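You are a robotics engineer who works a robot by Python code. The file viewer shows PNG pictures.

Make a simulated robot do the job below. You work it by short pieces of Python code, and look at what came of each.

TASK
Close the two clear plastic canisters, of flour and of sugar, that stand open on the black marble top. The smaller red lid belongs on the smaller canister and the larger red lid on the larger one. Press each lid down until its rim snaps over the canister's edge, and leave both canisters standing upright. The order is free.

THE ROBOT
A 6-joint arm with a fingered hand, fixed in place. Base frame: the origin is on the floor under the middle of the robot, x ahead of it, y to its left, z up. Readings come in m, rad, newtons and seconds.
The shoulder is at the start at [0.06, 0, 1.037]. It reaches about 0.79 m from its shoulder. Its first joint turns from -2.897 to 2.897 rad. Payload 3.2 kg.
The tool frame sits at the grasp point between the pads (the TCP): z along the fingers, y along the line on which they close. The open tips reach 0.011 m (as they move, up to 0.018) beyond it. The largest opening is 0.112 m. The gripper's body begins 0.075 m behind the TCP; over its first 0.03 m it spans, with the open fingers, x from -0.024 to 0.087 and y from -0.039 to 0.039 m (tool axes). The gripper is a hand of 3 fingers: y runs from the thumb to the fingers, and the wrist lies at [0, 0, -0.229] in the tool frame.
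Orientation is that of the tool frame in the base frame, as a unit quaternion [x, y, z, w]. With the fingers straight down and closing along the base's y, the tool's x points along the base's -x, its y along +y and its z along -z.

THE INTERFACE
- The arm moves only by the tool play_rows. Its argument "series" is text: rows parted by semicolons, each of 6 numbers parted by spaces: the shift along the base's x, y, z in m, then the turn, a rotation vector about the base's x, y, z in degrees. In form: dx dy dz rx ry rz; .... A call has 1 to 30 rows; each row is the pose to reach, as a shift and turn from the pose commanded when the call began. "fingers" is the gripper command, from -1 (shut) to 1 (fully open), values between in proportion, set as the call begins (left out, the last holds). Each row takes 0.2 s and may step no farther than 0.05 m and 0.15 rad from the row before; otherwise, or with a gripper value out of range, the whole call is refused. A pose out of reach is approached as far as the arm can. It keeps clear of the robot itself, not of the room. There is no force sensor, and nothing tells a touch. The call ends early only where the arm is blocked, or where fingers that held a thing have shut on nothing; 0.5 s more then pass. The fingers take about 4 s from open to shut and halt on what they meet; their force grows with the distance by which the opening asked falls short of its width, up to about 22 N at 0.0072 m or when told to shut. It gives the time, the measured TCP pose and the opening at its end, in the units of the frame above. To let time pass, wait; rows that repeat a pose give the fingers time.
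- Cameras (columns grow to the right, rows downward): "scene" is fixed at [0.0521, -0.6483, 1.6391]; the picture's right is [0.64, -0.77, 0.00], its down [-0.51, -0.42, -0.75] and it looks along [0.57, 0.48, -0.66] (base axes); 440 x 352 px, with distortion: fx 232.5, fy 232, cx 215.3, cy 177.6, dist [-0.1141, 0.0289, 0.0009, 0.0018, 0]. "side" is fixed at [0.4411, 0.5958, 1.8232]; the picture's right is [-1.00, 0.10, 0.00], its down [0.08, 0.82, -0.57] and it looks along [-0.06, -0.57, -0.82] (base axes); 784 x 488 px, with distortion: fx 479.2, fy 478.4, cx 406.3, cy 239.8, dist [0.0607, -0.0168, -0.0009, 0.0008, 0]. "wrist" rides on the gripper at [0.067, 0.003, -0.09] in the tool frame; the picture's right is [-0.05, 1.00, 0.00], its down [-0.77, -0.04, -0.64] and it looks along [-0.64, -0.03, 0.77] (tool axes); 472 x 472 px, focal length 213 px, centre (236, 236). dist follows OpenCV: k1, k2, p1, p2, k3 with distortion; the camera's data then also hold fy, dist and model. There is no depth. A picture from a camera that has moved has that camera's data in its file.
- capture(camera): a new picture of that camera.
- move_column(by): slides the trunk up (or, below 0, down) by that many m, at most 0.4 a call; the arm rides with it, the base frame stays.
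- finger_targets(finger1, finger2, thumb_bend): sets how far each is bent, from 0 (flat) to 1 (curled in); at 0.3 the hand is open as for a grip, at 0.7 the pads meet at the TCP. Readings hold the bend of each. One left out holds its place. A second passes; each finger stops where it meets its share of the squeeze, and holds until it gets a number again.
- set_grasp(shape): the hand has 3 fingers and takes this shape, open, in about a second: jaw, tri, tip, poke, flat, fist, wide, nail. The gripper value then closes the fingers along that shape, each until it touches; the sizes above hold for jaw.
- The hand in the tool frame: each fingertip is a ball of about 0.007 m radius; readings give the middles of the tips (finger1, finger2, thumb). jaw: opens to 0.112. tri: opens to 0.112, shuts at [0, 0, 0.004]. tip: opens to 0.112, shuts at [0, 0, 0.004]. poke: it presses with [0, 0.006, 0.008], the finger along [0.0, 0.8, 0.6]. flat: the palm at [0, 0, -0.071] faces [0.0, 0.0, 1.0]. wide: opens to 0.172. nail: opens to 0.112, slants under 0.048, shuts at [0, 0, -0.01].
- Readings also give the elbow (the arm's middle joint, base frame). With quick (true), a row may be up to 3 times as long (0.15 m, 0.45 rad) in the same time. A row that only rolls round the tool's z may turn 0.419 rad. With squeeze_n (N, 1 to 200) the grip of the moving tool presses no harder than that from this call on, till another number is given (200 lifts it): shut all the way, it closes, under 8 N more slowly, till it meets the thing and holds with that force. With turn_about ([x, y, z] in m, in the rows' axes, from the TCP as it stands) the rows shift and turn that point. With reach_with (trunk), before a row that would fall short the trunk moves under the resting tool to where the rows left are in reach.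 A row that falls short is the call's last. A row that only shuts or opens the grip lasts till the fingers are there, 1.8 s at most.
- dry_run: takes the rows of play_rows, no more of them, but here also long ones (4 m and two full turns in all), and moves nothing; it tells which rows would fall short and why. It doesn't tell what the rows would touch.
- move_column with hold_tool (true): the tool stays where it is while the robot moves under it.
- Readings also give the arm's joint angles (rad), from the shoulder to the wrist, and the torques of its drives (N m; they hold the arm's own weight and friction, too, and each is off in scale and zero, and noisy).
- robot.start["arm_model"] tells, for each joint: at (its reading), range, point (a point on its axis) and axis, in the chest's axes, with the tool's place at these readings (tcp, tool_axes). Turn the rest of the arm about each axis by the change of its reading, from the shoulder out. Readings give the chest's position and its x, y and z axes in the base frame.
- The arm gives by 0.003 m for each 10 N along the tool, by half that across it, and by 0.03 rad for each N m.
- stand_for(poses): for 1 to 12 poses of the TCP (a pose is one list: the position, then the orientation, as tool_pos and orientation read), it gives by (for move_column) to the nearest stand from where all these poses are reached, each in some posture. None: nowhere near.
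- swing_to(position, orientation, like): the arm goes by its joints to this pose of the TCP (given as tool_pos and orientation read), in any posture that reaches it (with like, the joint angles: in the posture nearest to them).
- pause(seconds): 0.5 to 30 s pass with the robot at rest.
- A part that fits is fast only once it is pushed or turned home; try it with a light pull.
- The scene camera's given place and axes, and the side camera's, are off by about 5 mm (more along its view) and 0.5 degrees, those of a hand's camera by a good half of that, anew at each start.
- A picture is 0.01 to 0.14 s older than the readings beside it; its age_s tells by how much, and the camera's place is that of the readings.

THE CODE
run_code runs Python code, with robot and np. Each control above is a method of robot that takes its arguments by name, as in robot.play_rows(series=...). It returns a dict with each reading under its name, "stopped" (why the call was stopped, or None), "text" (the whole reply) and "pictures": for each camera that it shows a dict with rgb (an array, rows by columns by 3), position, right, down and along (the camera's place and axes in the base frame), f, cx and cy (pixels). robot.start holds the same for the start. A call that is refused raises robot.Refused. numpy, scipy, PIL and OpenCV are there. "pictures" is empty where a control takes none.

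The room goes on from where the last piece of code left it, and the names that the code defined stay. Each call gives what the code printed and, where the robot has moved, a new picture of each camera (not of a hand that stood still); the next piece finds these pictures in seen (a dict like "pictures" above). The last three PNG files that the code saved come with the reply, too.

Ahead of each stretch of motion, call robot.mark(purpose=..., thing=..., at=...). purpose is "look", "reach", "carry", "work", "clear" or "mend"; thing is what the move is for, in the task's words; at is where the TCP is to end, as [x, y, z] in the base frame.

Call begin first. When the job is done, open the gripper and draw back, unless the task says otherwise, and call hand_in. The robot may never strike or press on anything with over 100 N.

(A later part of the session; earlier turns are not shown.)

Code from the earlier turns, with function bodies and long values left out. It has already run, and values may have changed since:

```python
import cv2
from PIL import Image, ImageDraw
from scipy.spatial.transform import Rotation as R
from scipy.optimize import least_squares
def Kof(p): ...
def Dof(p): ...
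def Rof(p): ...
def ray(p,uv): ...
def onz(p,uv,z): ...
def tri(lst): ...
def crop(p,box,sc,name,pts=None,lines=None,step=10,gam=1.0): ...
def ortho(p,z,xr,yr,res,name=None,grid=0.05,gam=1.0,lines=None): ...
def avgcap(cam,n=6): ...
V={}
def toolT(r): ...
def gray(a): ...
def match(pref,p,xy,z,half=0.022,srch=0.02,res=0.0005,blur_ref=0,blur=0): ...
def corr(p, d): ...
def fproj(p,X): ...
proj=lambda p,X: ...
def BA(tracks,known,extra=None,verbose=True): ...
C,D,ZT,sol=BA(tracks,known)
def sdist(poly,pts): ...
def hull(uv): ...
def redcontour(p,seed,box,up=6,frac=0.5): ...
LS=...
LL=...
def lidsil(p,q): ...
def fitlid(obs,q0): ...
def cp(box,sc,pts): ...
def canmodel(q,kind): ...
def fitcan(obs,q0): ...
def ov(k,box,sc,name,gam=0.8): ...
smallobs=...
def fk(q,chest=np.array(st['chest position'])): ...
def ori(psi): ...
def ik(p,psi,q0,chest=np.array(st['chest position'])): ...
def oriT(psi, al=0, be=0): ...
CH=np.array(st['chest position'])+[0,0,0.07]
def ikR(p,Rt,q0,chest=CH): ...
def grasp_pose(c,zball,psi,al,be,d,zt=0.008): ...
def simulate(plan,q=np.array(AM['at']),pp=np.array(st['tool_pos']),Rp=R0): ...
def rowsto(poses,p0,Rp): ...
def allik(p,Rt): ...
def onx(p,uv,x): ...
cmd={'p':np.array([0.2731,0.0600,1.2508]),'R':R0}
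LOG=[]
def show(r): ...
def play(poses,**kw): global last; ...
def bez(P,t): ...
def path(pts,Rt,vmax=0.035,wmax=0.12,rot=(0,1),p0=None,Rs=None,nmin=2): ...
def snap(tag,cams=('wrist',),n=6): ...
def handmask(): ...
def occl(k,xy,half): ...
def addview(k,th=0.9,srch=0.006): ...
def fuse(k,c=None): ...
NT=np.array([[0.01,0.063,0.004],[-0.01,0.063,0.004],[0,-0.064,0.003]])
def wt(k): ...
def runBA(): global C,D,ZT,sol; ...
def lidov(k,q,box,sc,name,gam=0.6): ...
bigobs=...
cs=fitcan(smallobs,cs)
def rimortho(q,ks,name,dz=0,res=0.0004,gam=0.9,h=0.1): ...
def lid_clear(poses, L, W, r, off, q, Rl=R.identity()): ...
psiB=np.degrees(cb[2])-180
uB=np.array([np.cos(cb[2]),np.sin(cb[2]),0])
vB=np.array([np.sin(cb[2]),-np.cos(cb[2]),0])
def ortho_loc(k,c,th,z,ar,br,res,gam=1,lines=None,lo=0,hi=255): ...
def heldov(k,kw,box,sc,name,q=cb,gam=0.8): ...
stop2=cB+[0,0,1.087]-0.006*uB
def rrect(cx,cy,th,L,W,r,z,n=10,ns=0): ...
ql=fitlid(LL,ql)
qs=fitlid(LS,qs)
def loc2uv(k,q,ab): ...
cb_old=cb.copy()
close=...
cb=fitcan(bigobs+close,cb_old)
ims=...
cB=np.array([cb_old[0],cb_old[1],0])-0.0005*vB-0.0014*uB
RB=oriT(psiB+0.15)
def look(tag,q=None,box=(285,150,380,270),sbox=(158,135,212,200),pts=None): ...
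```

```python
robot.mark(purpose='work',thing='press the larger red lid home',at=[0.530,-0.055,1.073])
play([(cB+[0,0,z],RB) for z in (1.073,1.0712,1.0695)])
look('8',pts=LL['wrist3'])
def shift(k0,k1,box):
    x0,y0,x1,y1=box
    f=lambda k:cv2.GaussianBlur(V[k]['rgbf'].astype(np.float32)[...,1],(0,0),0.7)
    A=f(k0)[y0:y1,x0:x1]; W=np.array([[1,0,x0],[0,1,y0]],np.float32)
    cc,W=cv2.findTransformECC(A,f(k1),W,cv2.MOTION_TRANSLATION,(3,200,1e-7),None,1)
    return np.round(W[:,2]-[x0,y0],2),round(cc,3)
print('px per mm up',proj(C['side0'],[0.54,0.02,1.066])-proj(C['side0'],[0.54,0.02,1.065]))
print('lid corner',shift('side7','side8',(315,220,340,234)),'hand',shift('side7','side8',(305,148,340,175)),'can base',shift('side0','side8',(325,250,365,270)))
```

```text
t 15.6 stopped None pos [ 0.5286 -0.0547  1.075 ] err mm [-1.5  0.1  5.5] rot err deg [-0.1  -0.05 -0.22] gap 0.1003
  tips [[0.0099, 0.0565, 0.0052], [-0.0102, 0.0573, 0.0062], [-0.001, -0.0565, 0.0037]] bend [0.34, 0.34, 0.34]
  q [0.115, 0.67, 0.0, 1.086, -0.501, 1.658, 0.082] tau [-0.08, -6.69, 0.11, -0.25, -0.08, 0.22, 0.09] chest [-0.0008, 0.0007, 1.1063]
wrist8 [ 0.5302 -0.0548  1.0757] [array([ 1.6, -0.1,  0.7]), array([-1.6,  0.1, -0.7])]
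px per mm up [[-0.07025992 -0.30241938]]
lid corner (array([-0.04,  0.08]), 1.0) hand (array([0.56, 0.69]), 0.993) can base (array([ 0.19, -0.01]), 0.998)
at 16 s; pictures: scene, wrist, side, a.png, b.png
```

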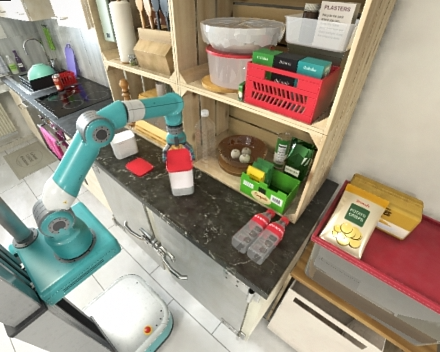

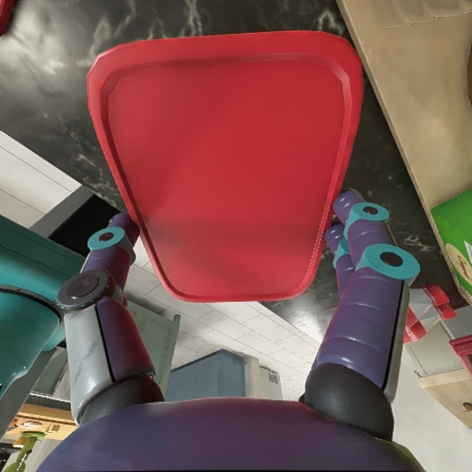

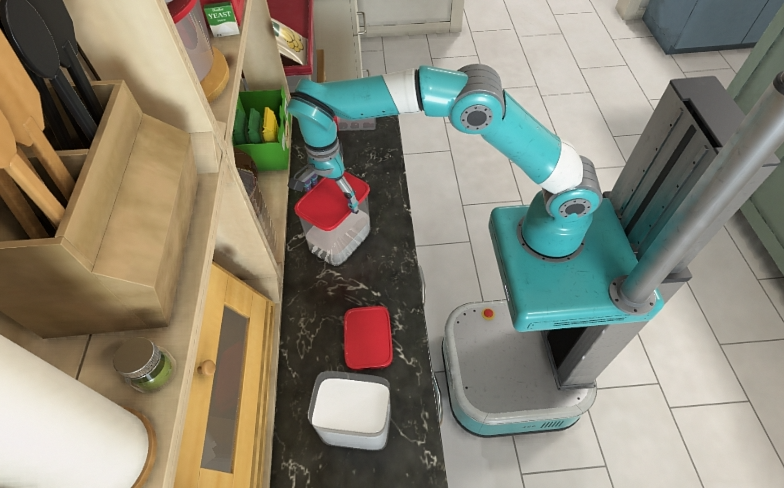

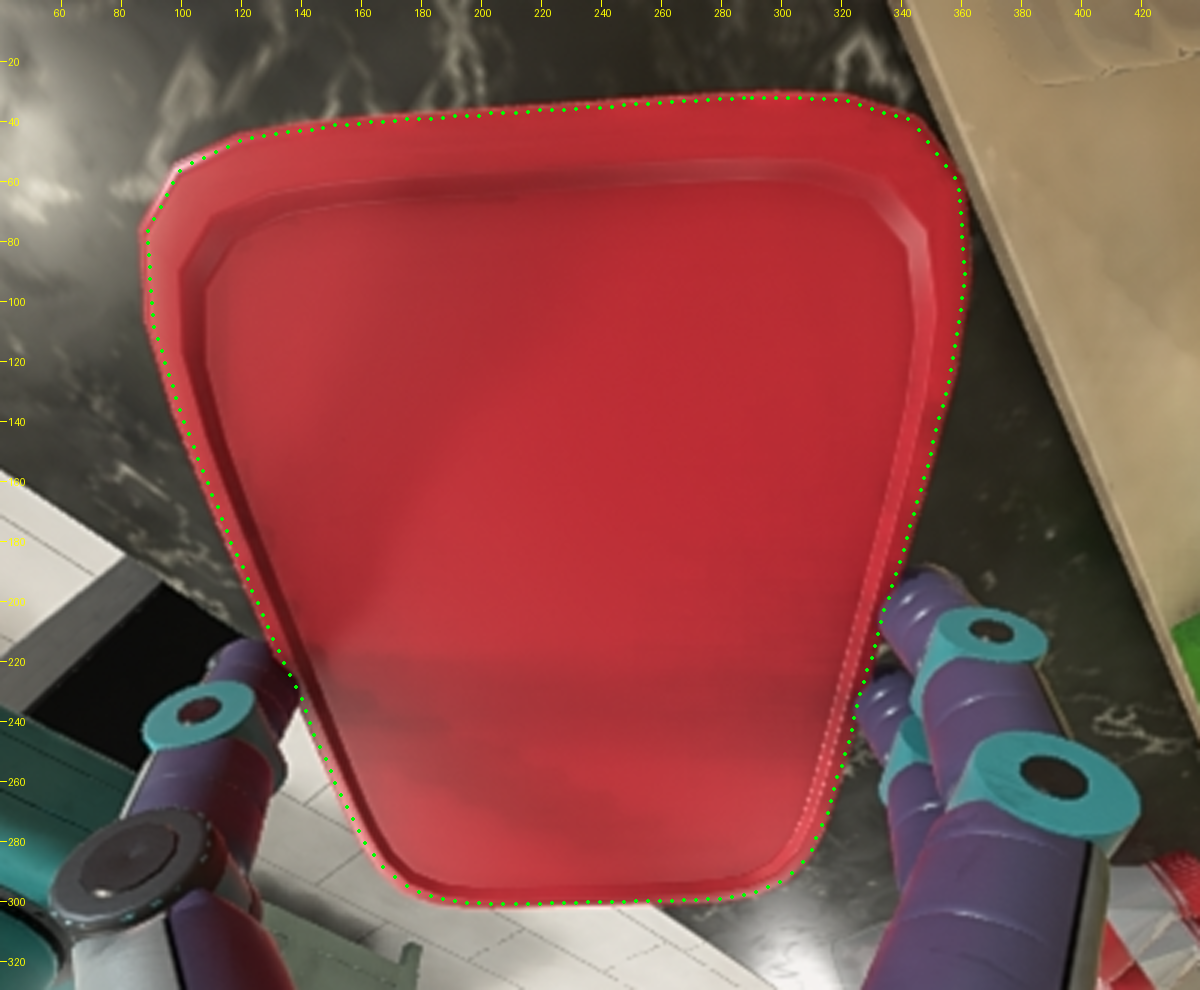

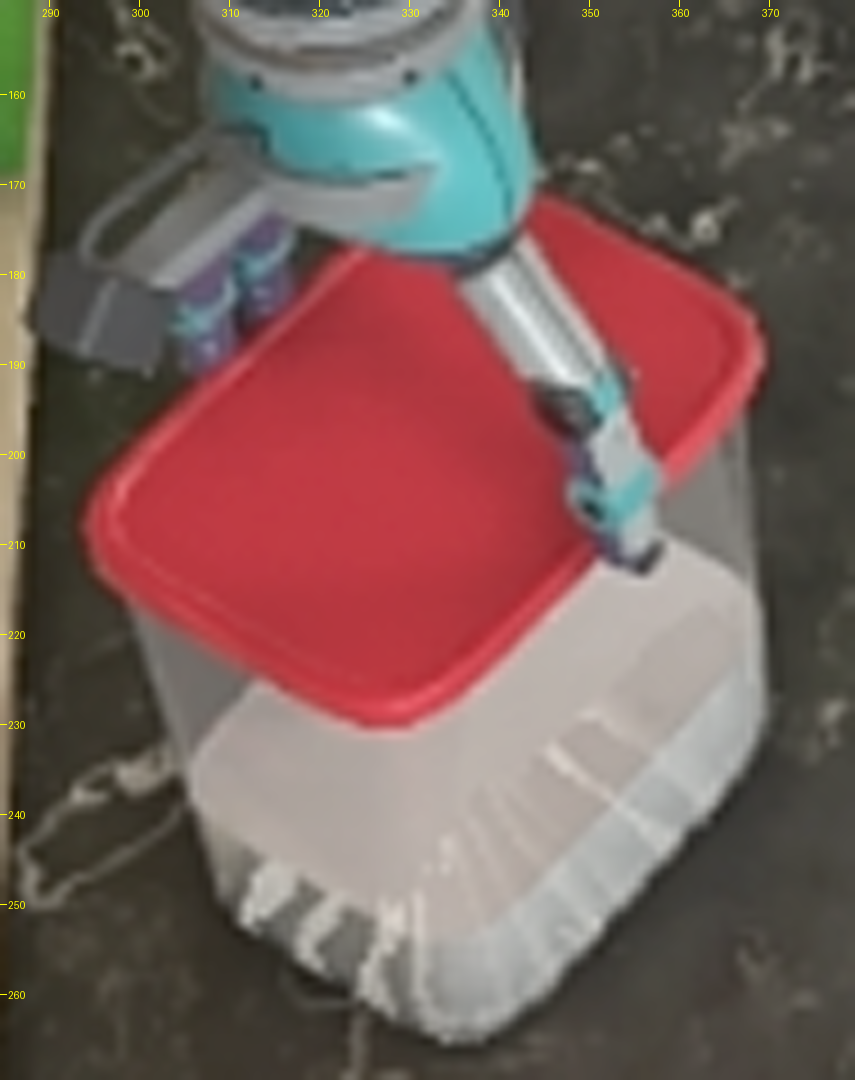

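```python
play([(cB+[0,0,z],RB) for z in (1.068,1.0665,1.065)])
look('9',pts=LL['wrist3'])
print('lid corner',shift('side7','side9',(315,220,340,234)),shift('side7','side9',(360,176,374,198)),shift('side7','side9',(290,196,304,218)),'hand',shift('side7','side9',(305,148,340,175)),'can base',shift('side0','side9',(325,250,365,270)))
```

```text
t 16.5 stopped None pos [ 0.5304 -0.0543  1.0716] err mm [0.3 0.5 6.6] rot err deg [-0.11 -0.31 -0.33] gap 0.1001
  tips [[0.0099, 0.0565, 0.0052], [-0.0102, 0.0573, 0.0062], [-0.001, -0.0565, 0.0037]] bend [0.34, 0.34, 0.35]
  q [0.115, 0.667, 0.0, 1.1, -0.492, 1.637, 0.091] tau [-0.24, -4.61, 0.1, 0.96, -0.01, 0.35, 0.11] chest [-0.0008, 0.0008, 1.1061]
wrist9 [ 0.5308 -0.055   1.0719] [array([ 0.4, -0.7,  0.3]), array([-0.4,  0.7, -0.3])]
lid corner (array([-0.22,  0.45]), 0.999) (array([-0.06,  0.24]), 0.983) (array([0.15, 0.35]), 0.978) hand (array([1.03, 1.91]), 0.991) can base (array([ 0.3 , -0.07]), 0.998)
at 16 s; pictures: scene, wrist, side, a.png, b.png
```

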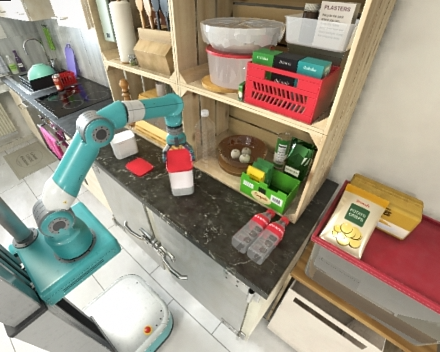

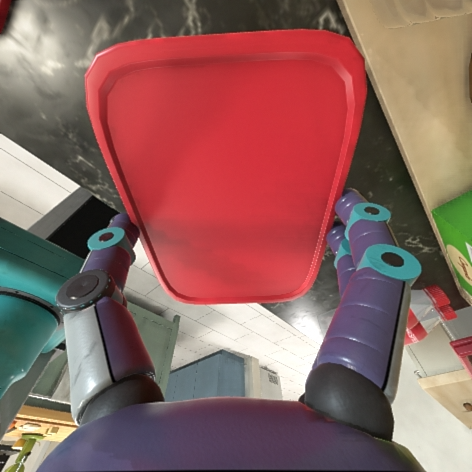

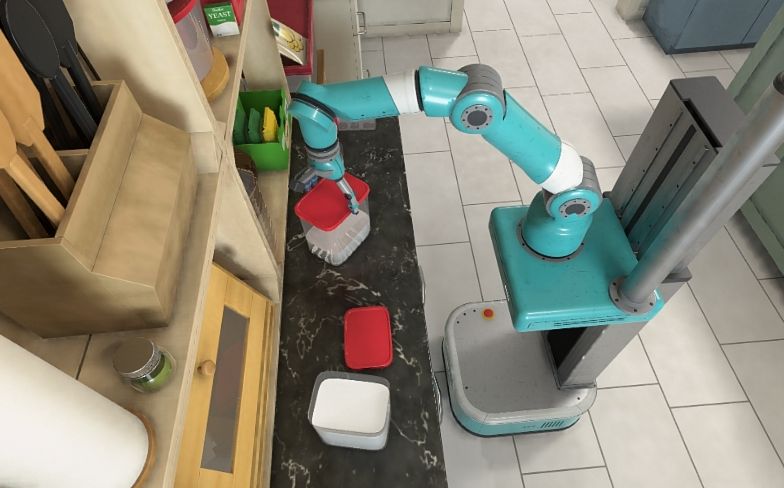

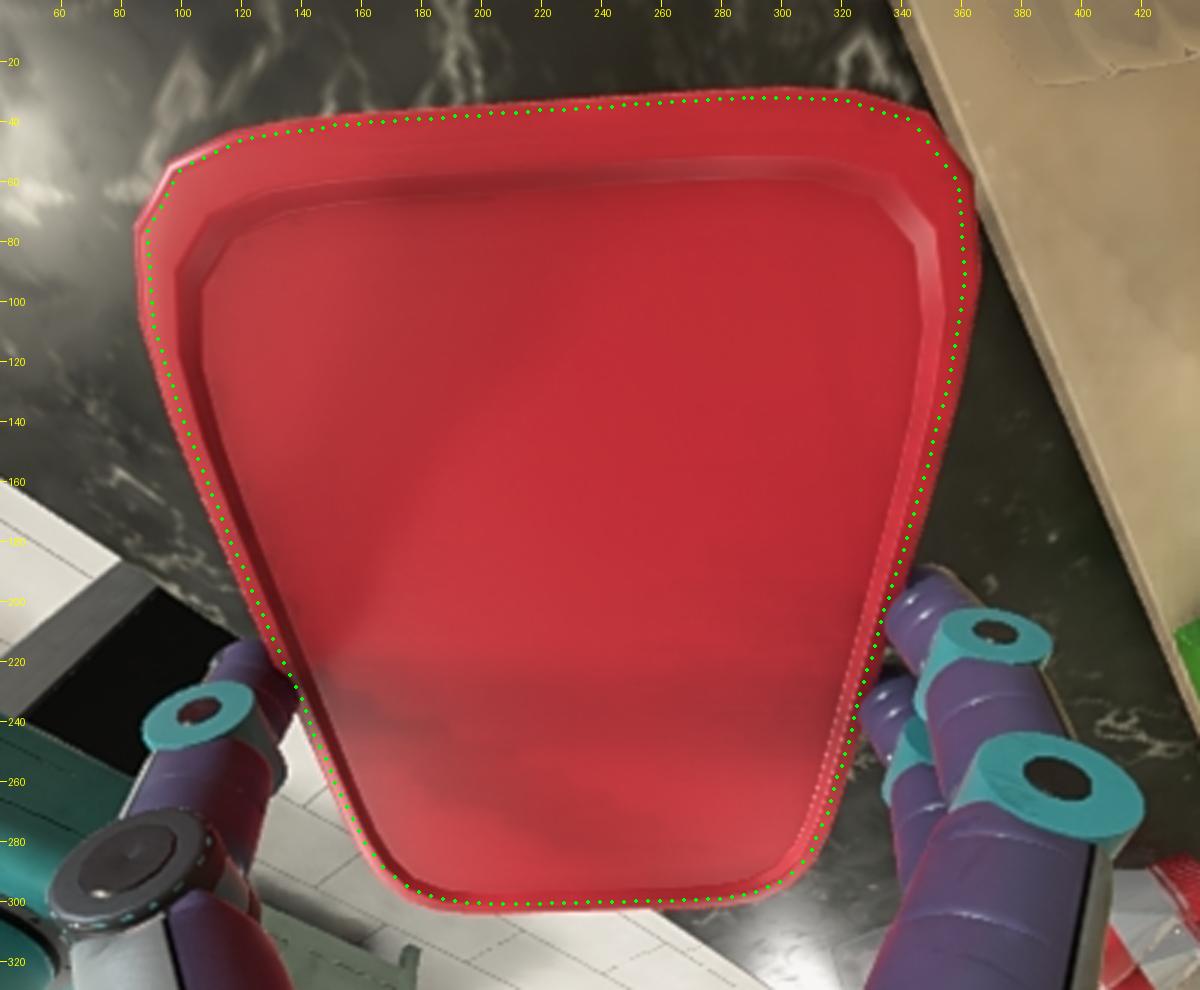

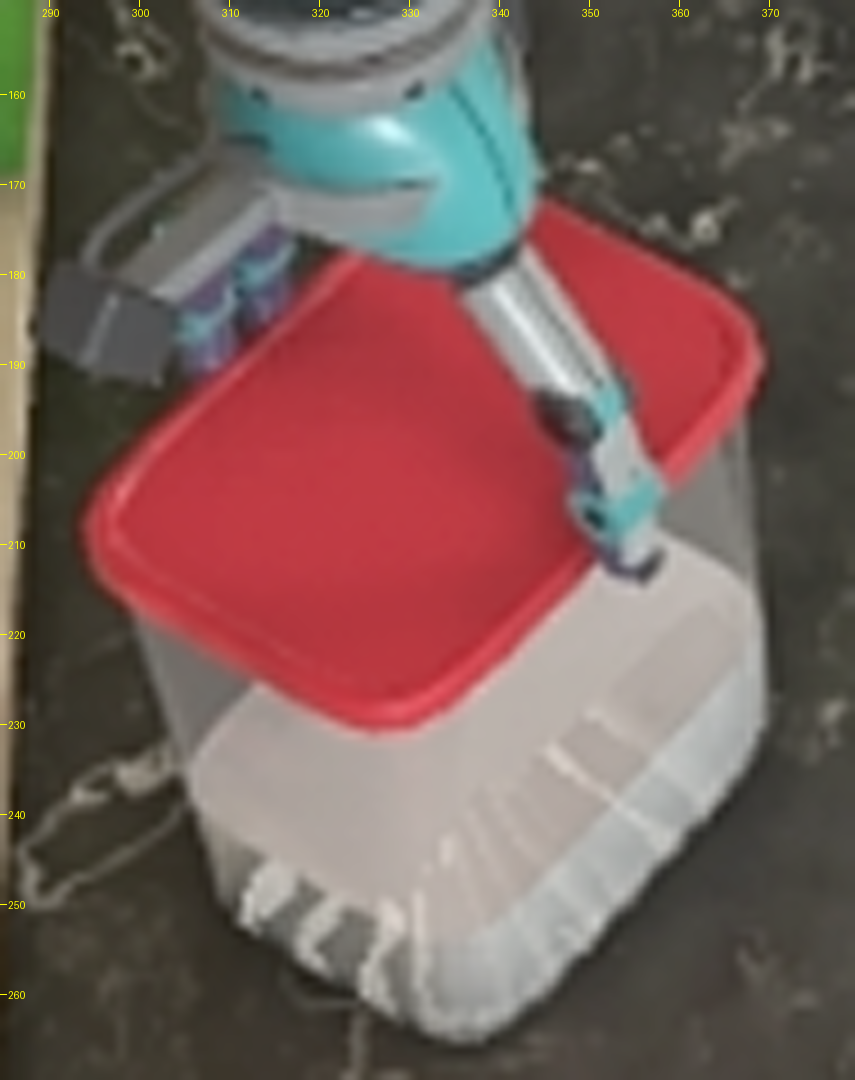

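```python
def lid6(k,q,seed=(230,150),box=(60,5,400,330),x0=None,cont=None):
    c=redcontour(V[k],seed,box,up=3,frac=0.4)[::3] if cont is None else cont
    c=c[(c[:,0]>box[0]+2)&(c[:,0]<box[2]-3)&(c[:,1]>box[1]+2)&(c[:,1]<box[3]-3)]
    loc=np.vstack([rrect(0,0,0,*q[3:6],0,ns=3),rrect(0,0,0,*q[3:6],q[6],ns=3)])
    f=lambda x:sdist(hull(proj(C[k],x[:3]+R.from_euler('xyz',x[3:]).apply(loc))),c)
    s=least_squares(f,x0,loss='cauchy',f_scale=1.0,x_scale=[1,1,1,10,10,10]); x=s.x
    p,Rf=V[k]['fused']
    print(k,'lid underside',np.round(x[:3],4),'rpy',np.round(np.degrees(x[3:]),2),'in tool',np.round(Rf.inv().apply(x[:3]-p)*1000,2),'med',round(np.median(np.abs(s.fun)),2))
    return x
lid6('wrist4',ql,x0=[0.4806,-0.3143,ZT,0,0,np.pi/2],box=(60,5,400,308))
for k in '56789':
    p=V['wrist'+k]['fused'][0]; lid6('wrist'+k,ql,x0=[p[0],p[1],p[2]-0.012,0,0,cb[2]])
for c_,r_ in LOG[-5:]: print('fk',np.round(fk(r_['joint angles'],CH)[0],4),np.round(c_['p'],4))
def shiftR(k0,k1,box):
    x0,y0,x1,y1=box
    def f(k):
        a=V[k]['rgbf'].astype(np.float32); return cv2.GaussianBlur(np.clip(a[...,0]-a[...,1],15,100),(0,0),0.7)
    A=f(k0)[y0:y1,x0:x1]; W=np.array([[1,0,x0],[0,1,y0]],np.float32)
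    cc,W=cv2.findTransformECC(A,f(k1),W,cv2.MOTION_TRANSLATION,(3,200,1e-7),None,1)
    return np.round(W[:,2]-[x0,y0],2)
for k in '689': print(k,[shiftR('side7','side'+k,b) for b in ((315,218,340,236),(360,174,375,200),(289,196,304,220))],shiftR('scene7','scene'+k,(162,162,197,176)))
```

```text
wrist4 lid underside [ 0.4802 -0.3144  0.9265] rpy [-8.600e-01  8.000e-02  8.999e+01] in tool [-0.16 -0.25 12.84] med 0.34
wrist5 lid underside [ 0.529  -0.0969  1.0889] rpy [1.100e-01 1.000e-02 5.017e+01] in tool [-0.23 -0.04 13.04] med 0.37
wrist6 lid underside [ 0.527  -0.0589  1.0746] rpy [-4.000e-02  7.000e-02  5.014e+01] in tool [-0.16 -0.12 13.02] med 0.37
wrist7 lid underside [ 0.5309 -0.0545  1.0639] rpy [ 7.000e-02 -1.000e-02  5.013e+01] in tool [ 0.19 -0.06 12.78] med 0.47
wrist8 lid underside [ 0.5305 -0.0547  1.0643] rpy [ 1.000e-02 -4.000e-02  5.009e+01] in tool [ 0.17  0.17 11.4 ] med 0.41
wrist9 lid underside [ 0.5315 -0.0552  1.0621] rpy [ 0.35 -0.   50.03] in tool [0.31 0.65 9.81] med 0.42
fk [ 0.5298 -0.0959  1.1012] [ 0.5289 -0.0976  1.101 ]
fk [ 0.5266 -0.0577  1.0871] [ 0.5272 -0.0584  1.087 ]
fk [ 0.53   -0.0549  1.0763] [ 0.5301 -0.0548  1.0745]
fk [ 0.5305 -0.054   1.0735] [ 0.5301 -0.0548  1.0695]
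fk [ 0.5308 -0.054   1.0713] [ 0.5301 -0.0548  1.065 ]
6 [array([ 1.02, -4.8 ]), array([ 1.39, -4.82]), array([ 0.82, -4.82])] [-0.37 -1.21]
8 [array([-0.07,  0.07]), array([-0.04,  0.07]), array([-0.02,  0.11])] [0.06 0.06]
9 [array([-0.15,  0.48]), array([-0.16,  0.4 ]), array([-0.12,  0.68])] [0.14 0.25]
at 16 s; pictures: none, as the robot has not moved
```

```python
play([(cB+[0,0,z],RB) for z in (1.063,1.0618)])
look('10',pts=LL['wrist3'])
k='10'; p=V['wrist'+k]['fused'][0]; lid6('wrist'+k,ql,x0=[p[0],p[1],p[2]-0.012,0,0,cb[2]])
print(k,[shiftR('side7','side'+k,b) for b in ((315,218,340,236),(360,174,375,200),(289,196,304,220))],shiftR('scene7','scene'+k,(162,162,197,176)))
```

```text
t 17.0 stopped None pos [ 0.5302 -0.0546  1.0708] err mm [0.1 0.2 9. ] rot err deg [-0.06 -0.41 -0.22] gap 0.1001
  tips [[0.0099, 0.0565, 0.0052], [-0.0102, 0.0573, 0.0062], [-0.001, -0.0565, 0.0037]] bend [0.34, 0.34, 0.35]
  q [0.117, 0.67, 0.0, 1.101, -0.49, 1.632, 0.093] tau [0.44, -2.52, 0.07, 1.96, -0.22, 0.24, 0.11] chest [-0.002, 0.0004, 1.1062]
wrist10 [ 0.5299 -0.0547  1.0714] [array([-0.3, -0.1,  0.6]), array([ 0.3,  0.1, -0.6])]
wrist10 lid underside [ 0.5306 -0.0547  1.0626] rpy [ 0.25 -0.09 50.14] in tool [0.32 0.49 8.87] med 0.43
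10 [array([-0.15,  0.45]), array([-0.17,  0.4 ]), array([-0.14,  0.75])] [0.13 0.26]
at 17 s; pictures: scene, wrist, side, a.png, b.png
```

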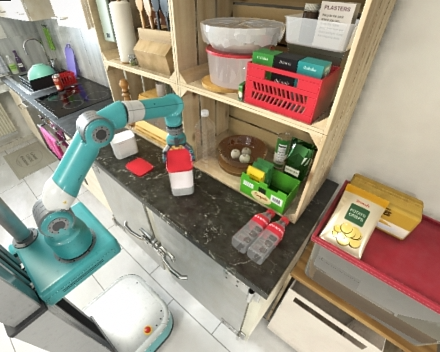

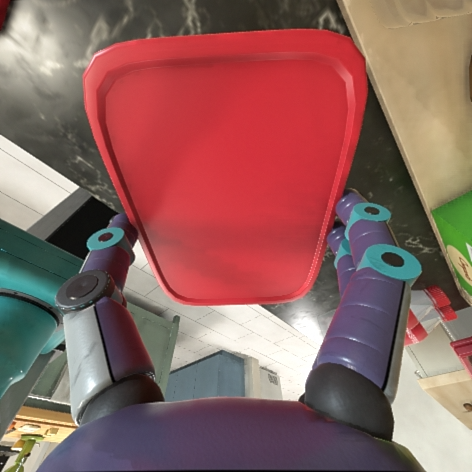

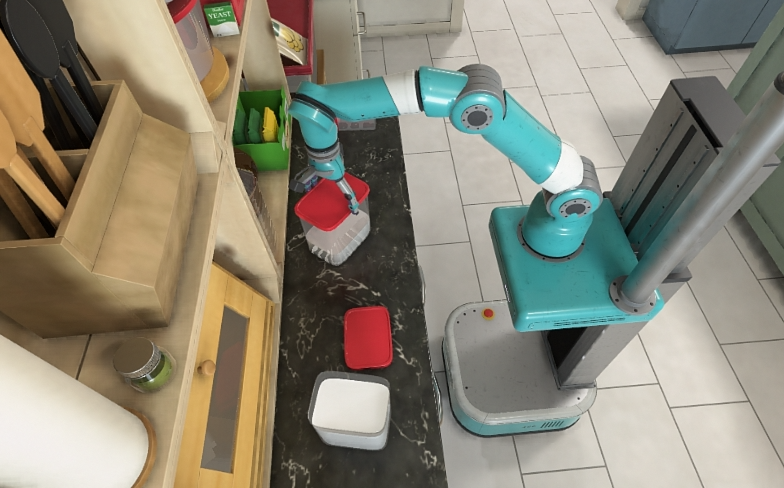

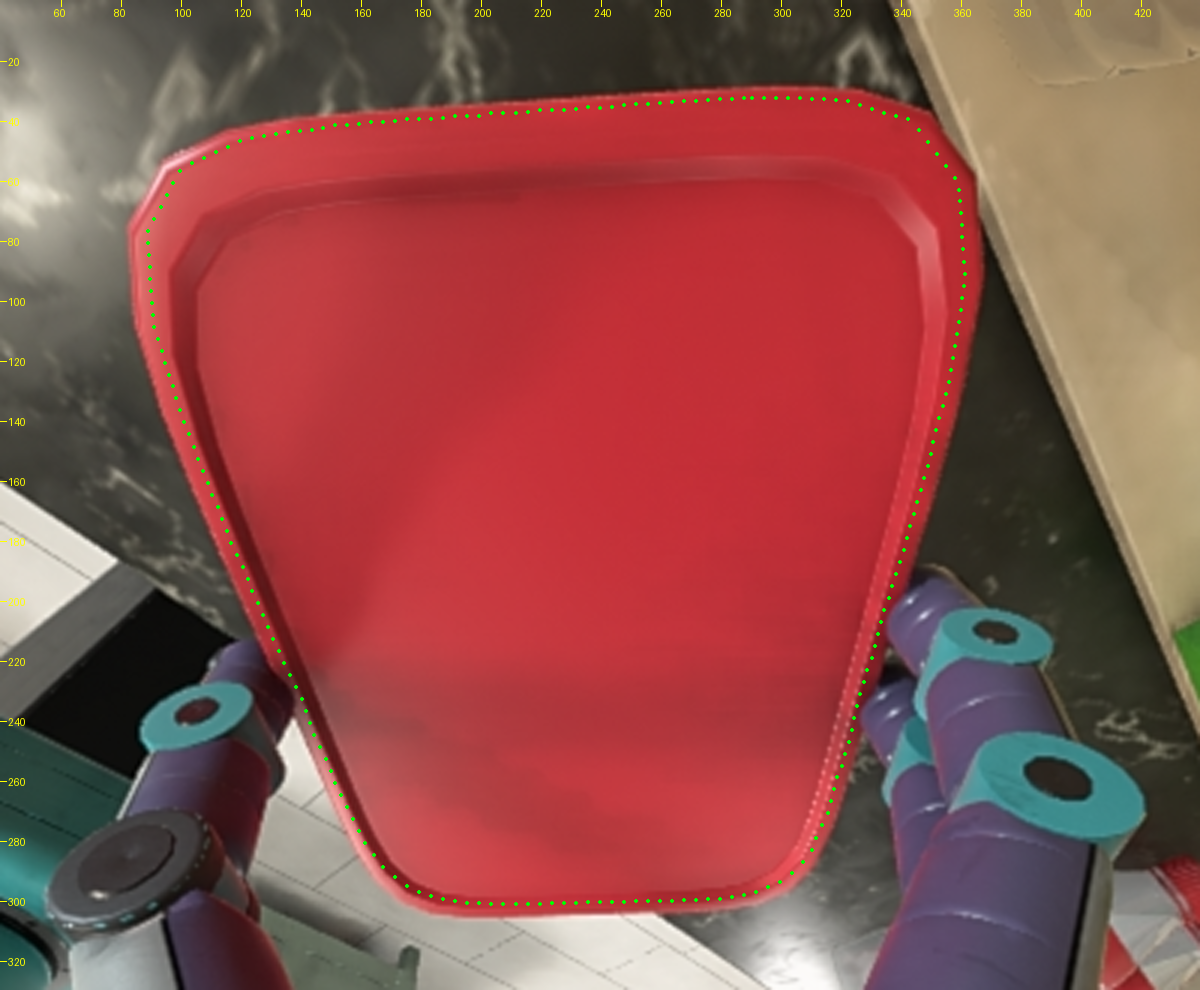

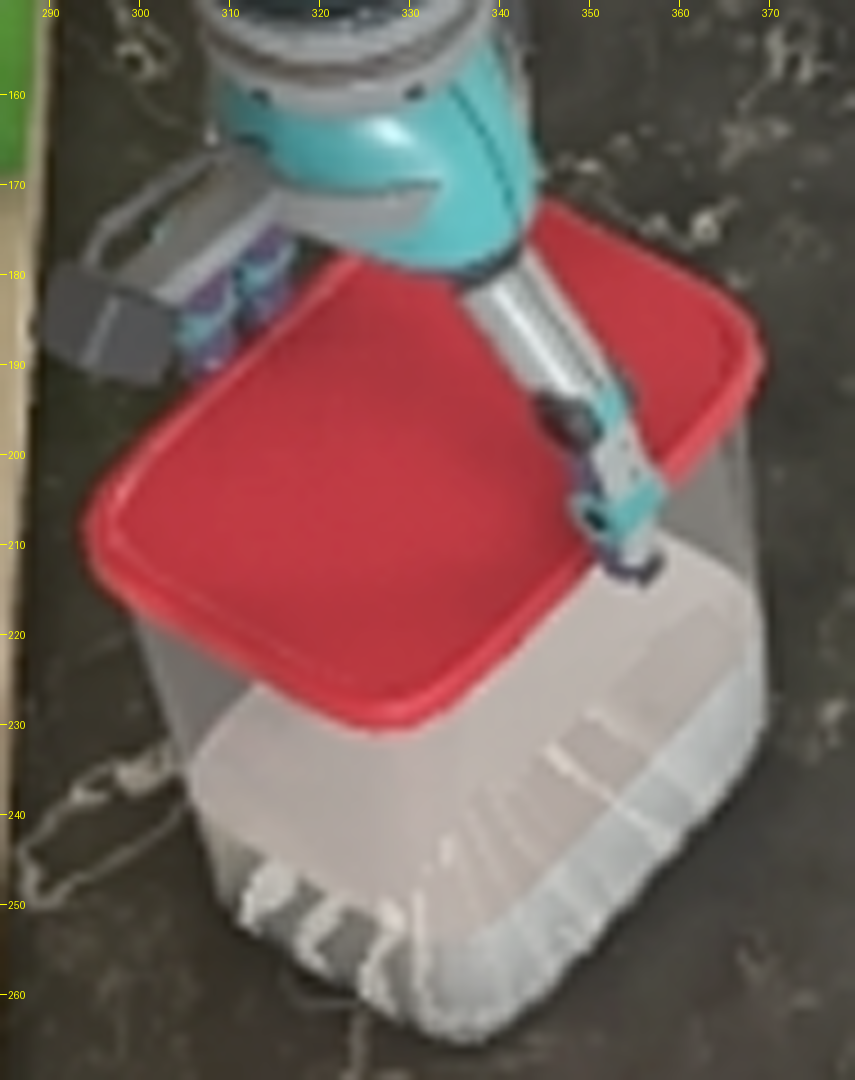

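```python
robot.mark(purpose='work',thing='check the larger red lid with a light pull',at=[0.530,-0.055,1.078])
play([(cB+[0,0,z],RB) for z in (1.066,1.071,1.075,1.078)])
look('11',pts=LL['wrist3'])
k='11'; p=V['wrist'+k]['fused'][0]; lid6('wrist'+k,ql,x0=[p[0],p[1],p[2]-0.012,0,0,cb[2]])
print(k,[shiftR('side10','side'+k,b) for b in ((315,218,340,236),(360,174,375,200),(289,196,304,220))],shiftR('scene10','scene'+k,(162,162,197,176)))
print('base',shift('side10','side11',(325,250,365,270)),shift('side10','side11',(300,225,375,270)),shift('scene10','scene11',(166,182,197,200)))
print('px/mm',proj(C['side0'],[0.54,0.02,0.931])-proj(C['side0'],[0.54,0.02,0.93]),proj(C['scene0'],[0.49,-0.1,0.931])-proj(C['scene0'],[0.49,-0.1,0.93]))
```

```text
t 18.1 stopped None pos [ 0.5294 -0.0548  1.0787] err mm [-0.7  0.   0.7] rot err deg [-0.05  0.1  -0.22] gap 0.1
  tips [[0.0099, 0.0565, 0.0052], [-0.0102, 0.0573, 0.0062], [-0.001, -0.0565, 0.0037]] bend [0.34, 0.34, 0.35]
  q [0.115, 0.67, 0.0, 1.07, -0.511, 1.681, 0.073] tau [-0.3, -13.63, 0.08, -5.16, 0.02, -0.02, 0.05] chest [-0.0009, 0.0001, 1.1063]
wrist11 [ 0.5305 -0.0545  1.0785] [array([ 1.1,  0.3, -0.2]), array([-1.1, -0.3,  0.2])]
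wrist11 lid underside [ 0.5307 -0.0545  1.0668] rpy [ 0.09 -0.19 50.07] in tool [ 0.21  0.18 11.73] med 0.41
11 [array([-0.44, -1.21]), array([-0.27, -0.98]), array([-0.51, -1.38])] [-0.03 -0.71]
base (array([-0.35, -0.8 ]), 0.995) (array([-0.29, -0.79]), 0.994) (array([-0.04, -0.57]), 0.999)
px/mm [[-0.05601321 -0.24251682]] [[-0.02220102 -0.16371751]]
at 18 s; pictures: scene, wrist, side, a.png, b.png
```

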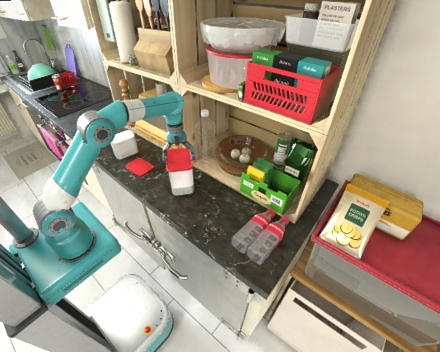

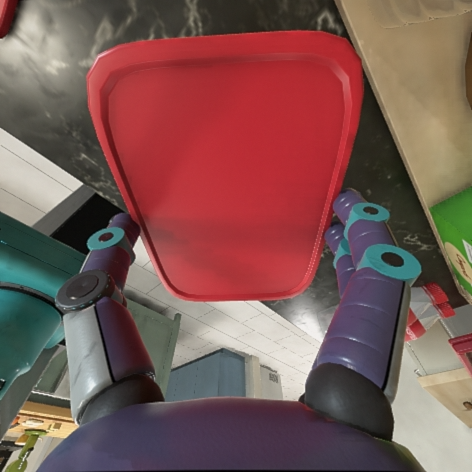

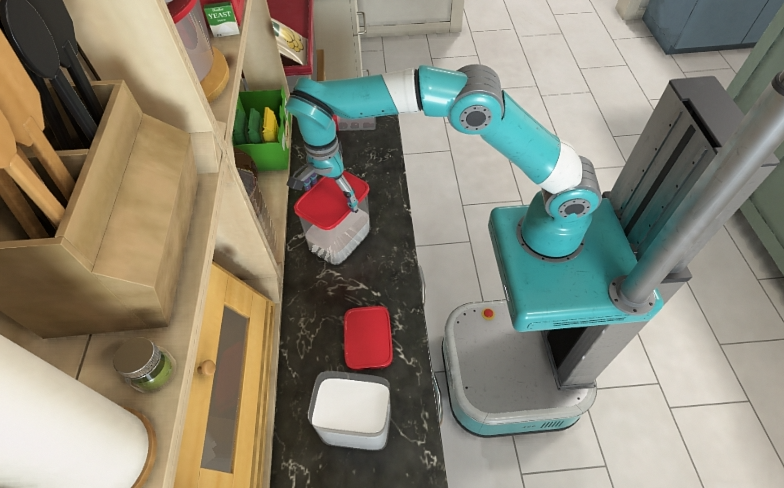

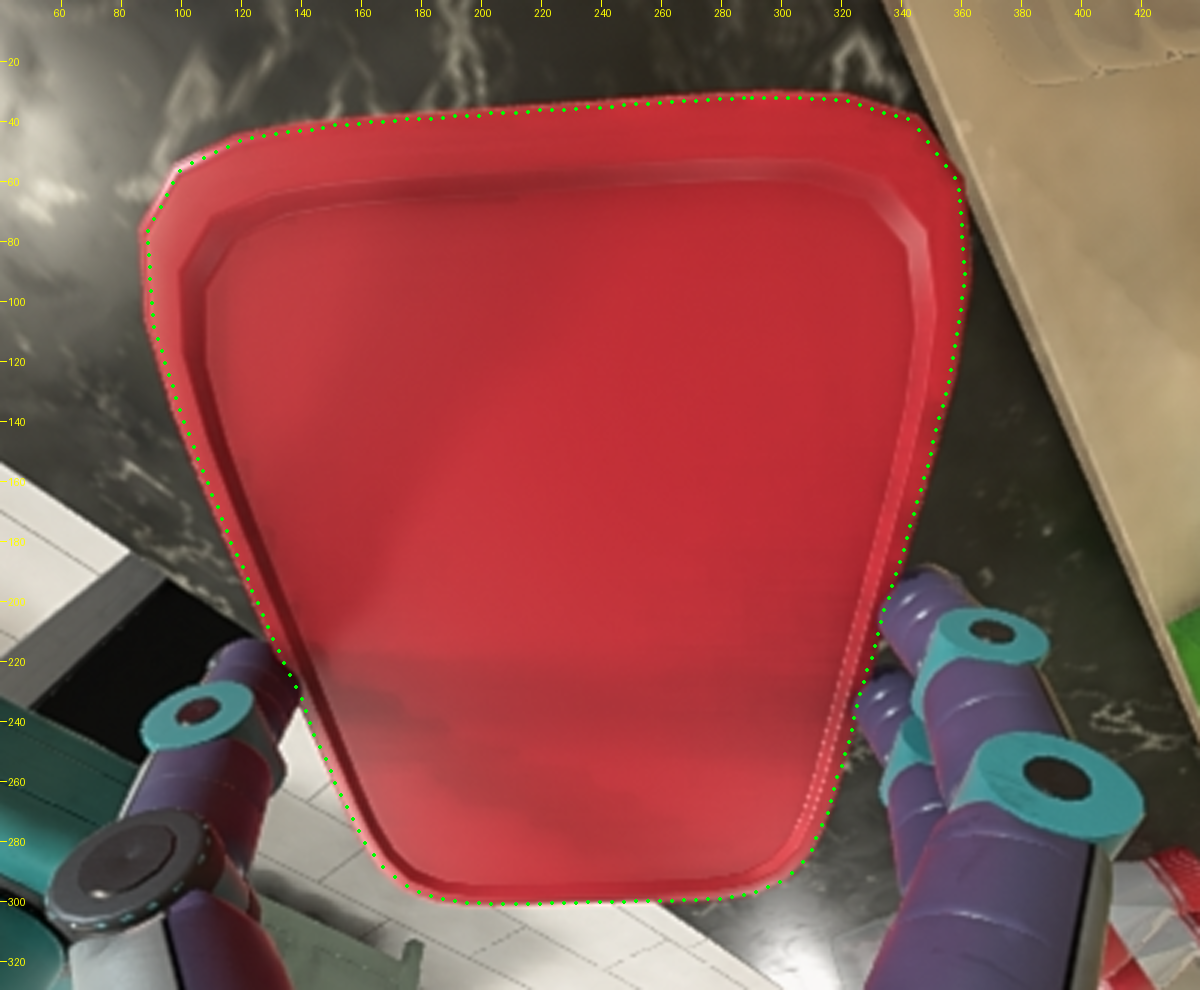

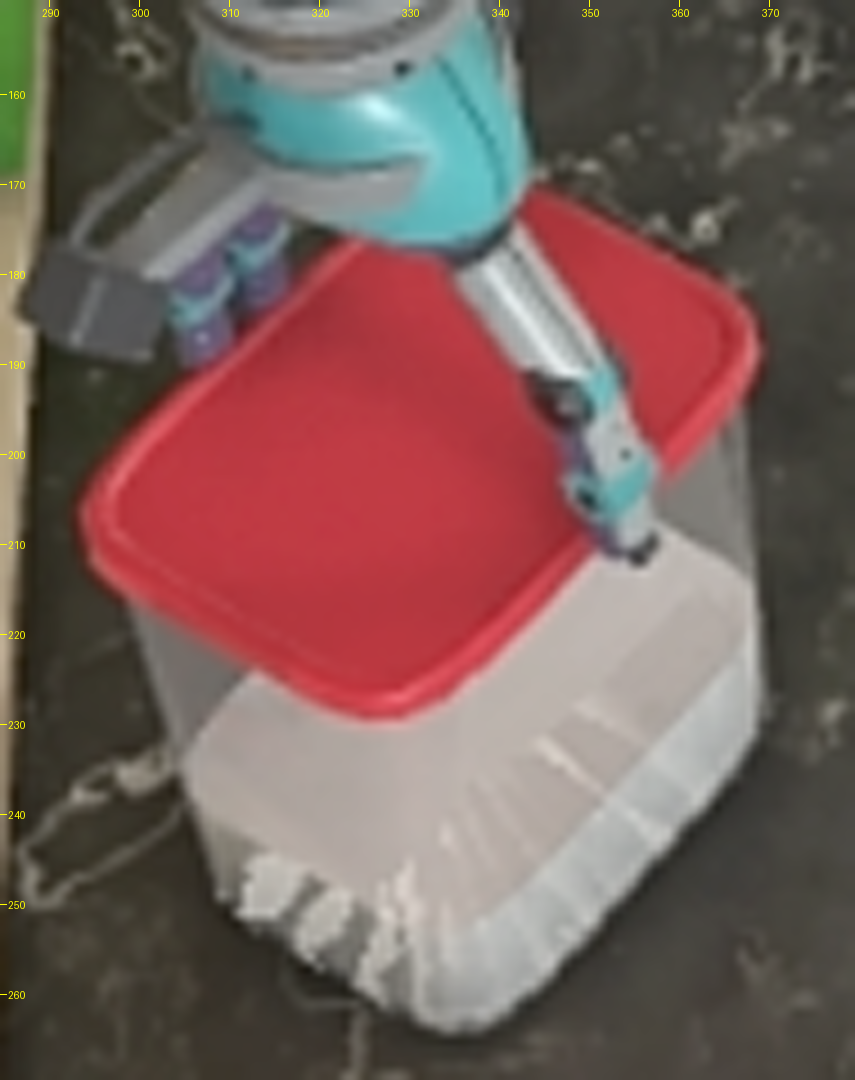

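```python
play([(cB+[0,0,z],RB) for z in (1.075,1.0728)])
robot.mark(purpose='clear',thing='the larger red lid',at=[0.528,-0.052,1.11])
play([(cmd['p'],RB)],fingers=1)
cs=fitcan(smallobs,cs)
psiS=np.degrees(cs[2])-180
def reach(p,Rt): return np.linalg.norm(p+Rt.apply([0,0,-0.2288])-CH-[0.0591,-0.001,0])
for al in (10,11,12,13,14,15):
    zb=0.007+0.01*np.sin(np.radians(al))
    print(al,[round(reach(*grasp_pose(cs,z+zb,psiS,-al,0,-0.03,zt=0.006)),4) for z in (1.054,1.059,1.065)])
```

```text
t 18.7 stopped None pos [ 0.5307 -0.0555  1.0729] err mm [ 0.6 -0.7  0.1] rot err deg [-0.05  0.1  -0.22] gap 0.1
  tips [[0.0099, 0.0565, 0.0052], [-0.0102, 0.0573, 0.0062], [-0.001, -0.0565, 0.0037]] bend [0.34, 0.34, 0.35]
  q [0.117, 0.672, 0.0, 1.086, -0.503, 1.66, 0.08] tau [0.07, -11.74, 0.11, -3.81, 0.14, 0.02, 0.04] chest [-0.0011, 0.0001, 1.1066]
t 19.7 stopped None pos [ 0.5296 -0.0555  1.0731] err mm [-0.5 -0.7  0.3] rot err deg [-0.05  0.1  -0.22] gap 0.1118
  tips [[0.0096, 0.0616, 0.0052], [-0.0105, 0.0617, 0.0051], [-0.0005, -0.0648, 0.004]] bend [0.3, 0.3, 0.28]
  q [0.117, 0.672, 0.0, 1.089, -0.499, 1.655, 0.084] tau [-0.27, -11.63, 0.1, -4.05, 0.02, 0.03, 0.07] chest [-0.0011, 0.0001, 1.1065]
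[ 0.5078  0.3575 -0.2166  0.1223  0.0887  0.0205  0.1314  0.9525] -12.410408734979423 rms 0.5409726410770103
10 [np.float64(0.5643), np.float64(0.566), np.float64(0.5681)]
11 [np.float64(0.562), np.float64(0.5637), np.float64(0.5658)]
12 [np.float64(0.5598), np.float64(0.5615), np.float64(0.5636)]
13 [np.float64(0.5575), np.float64(0.5592), np.float64(0.5613)]
14 [np.float64(0.5553), np.float64(0.557), np.float64(0.5591)]
15 [np.float64(0.5531), np.float64(0.5548), np.float64(0.5568)]
at 20 s; pictures: scene, wrist, side
```

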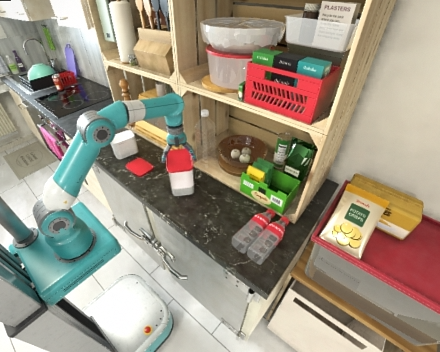

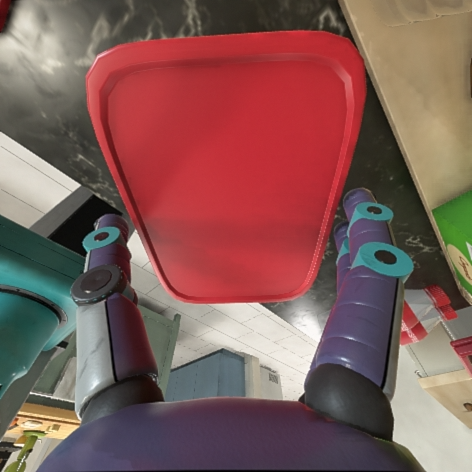

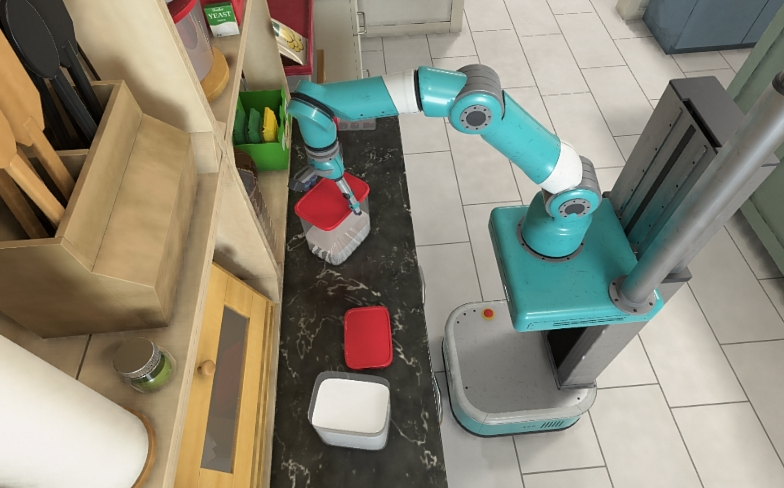

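```python
AL=-13.5; DD=-0.032
zb=0.007+0.01*np.sin(np.radians(-AL))
pg,Rg=grasp_pose(qs,ZT+zb,-89.8,AL,0,DD,zt=0.007); print(pg)
hov=pg+[0,0,0.035]; p0=cmd['p'].copy()
up=[(p0+[0,0,0.008],RB),(p0+[0,0,0.021],RB),(p0+[-0.001,0.003,0.034],RB)]
ps=path([p0+[-0.015,0.05,0.06],(0.48,0.17,1.14),hov],Rg,vmax=0.032,p0=up[-1][0],rot=(0,0.9))
m=[]
for p,Rt in up[1:]+ps:
    X=p+Rt.apply(np.vstack([NT,[[-0.045,0,-0.087],[0.087,0,-0.075]]])); d=sdist(rrect(cb[0],cb[1],cb[2],0.145,0.104,0.024,0)[:,:2],X[:,:2])
    m.append(np.hypot(np.maximum(d,0),np.maximum(X[:,2]-1.072,0)).min()-0.007)
print(np.round(m,3))
dr=robot.dry_run(series=rowsto(up+ps,cmd['p'],cmd['R']))['text']; print(dr)
if dr.startswith('every') and min(m[1:])>0.018:
    robot.mark(purpose='reach',thing='the smaller red lid',at=pg.round(3).tolist())
    play(up+ps)
    snap('12',('wrist','side','scene')); fuse('wrist12',cmd['p']); C['wrist12']=corr(V['wrist12'],D['wrist'])
    lidov('wrist12',qs,(80,10,400,300),3,'a.png',gam=0.8)
    crop(V['side12'],(320,270,420,380),9,'b.png',gam=0.8,pts=proj(C['side12'],wt('wrist12')))
```

```text
[0.48019761 0.1622812  0.942626  ]
[0.014 0.025 0.027 0.033 0.036 0.035 0.033 0.046 0.068 0.092 0.089 0.084
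 0.084 0.084]
every row is in reach
fingertips at the last pose, as now bent (base frame): [[0.542, 0.173, 0.975], [0.542, 0.154, 0.971], [0.416, 0.163, 0.974]]
t 23.2 stopped None pos [0.4796 0.1613 0.9768] err mm [-0.6 -1.  -0.8] rot err deg [-0.09  0.1  -0.35] gap 0.1118
  tips [[0.0096, 0.0616, 0.0052], [-0.0105, 0.0617, 0.0051], [-0.0005, -0.0648, 0.004]] bend [0.3, 0.3, 0.28]
  q [-0.251, 0.632, 0.0, 1.566, 0.005, 1.061, -0.208] tau [-0.3, -11.51, 0.06, -3.31, 0.24, -0.04, 0.09] chest [-0.0011, 0.0002, 1.1065]
wrist12 [0.4801 0.1617 0.9774] [array([ 0.4, -0.2,  0.4]), array([-0.5, -0.4, -0.6]), array([0.1, 0.6, 0.2])]
at 23 s; pictures: scene, wrist, side, a.png, b.png
```

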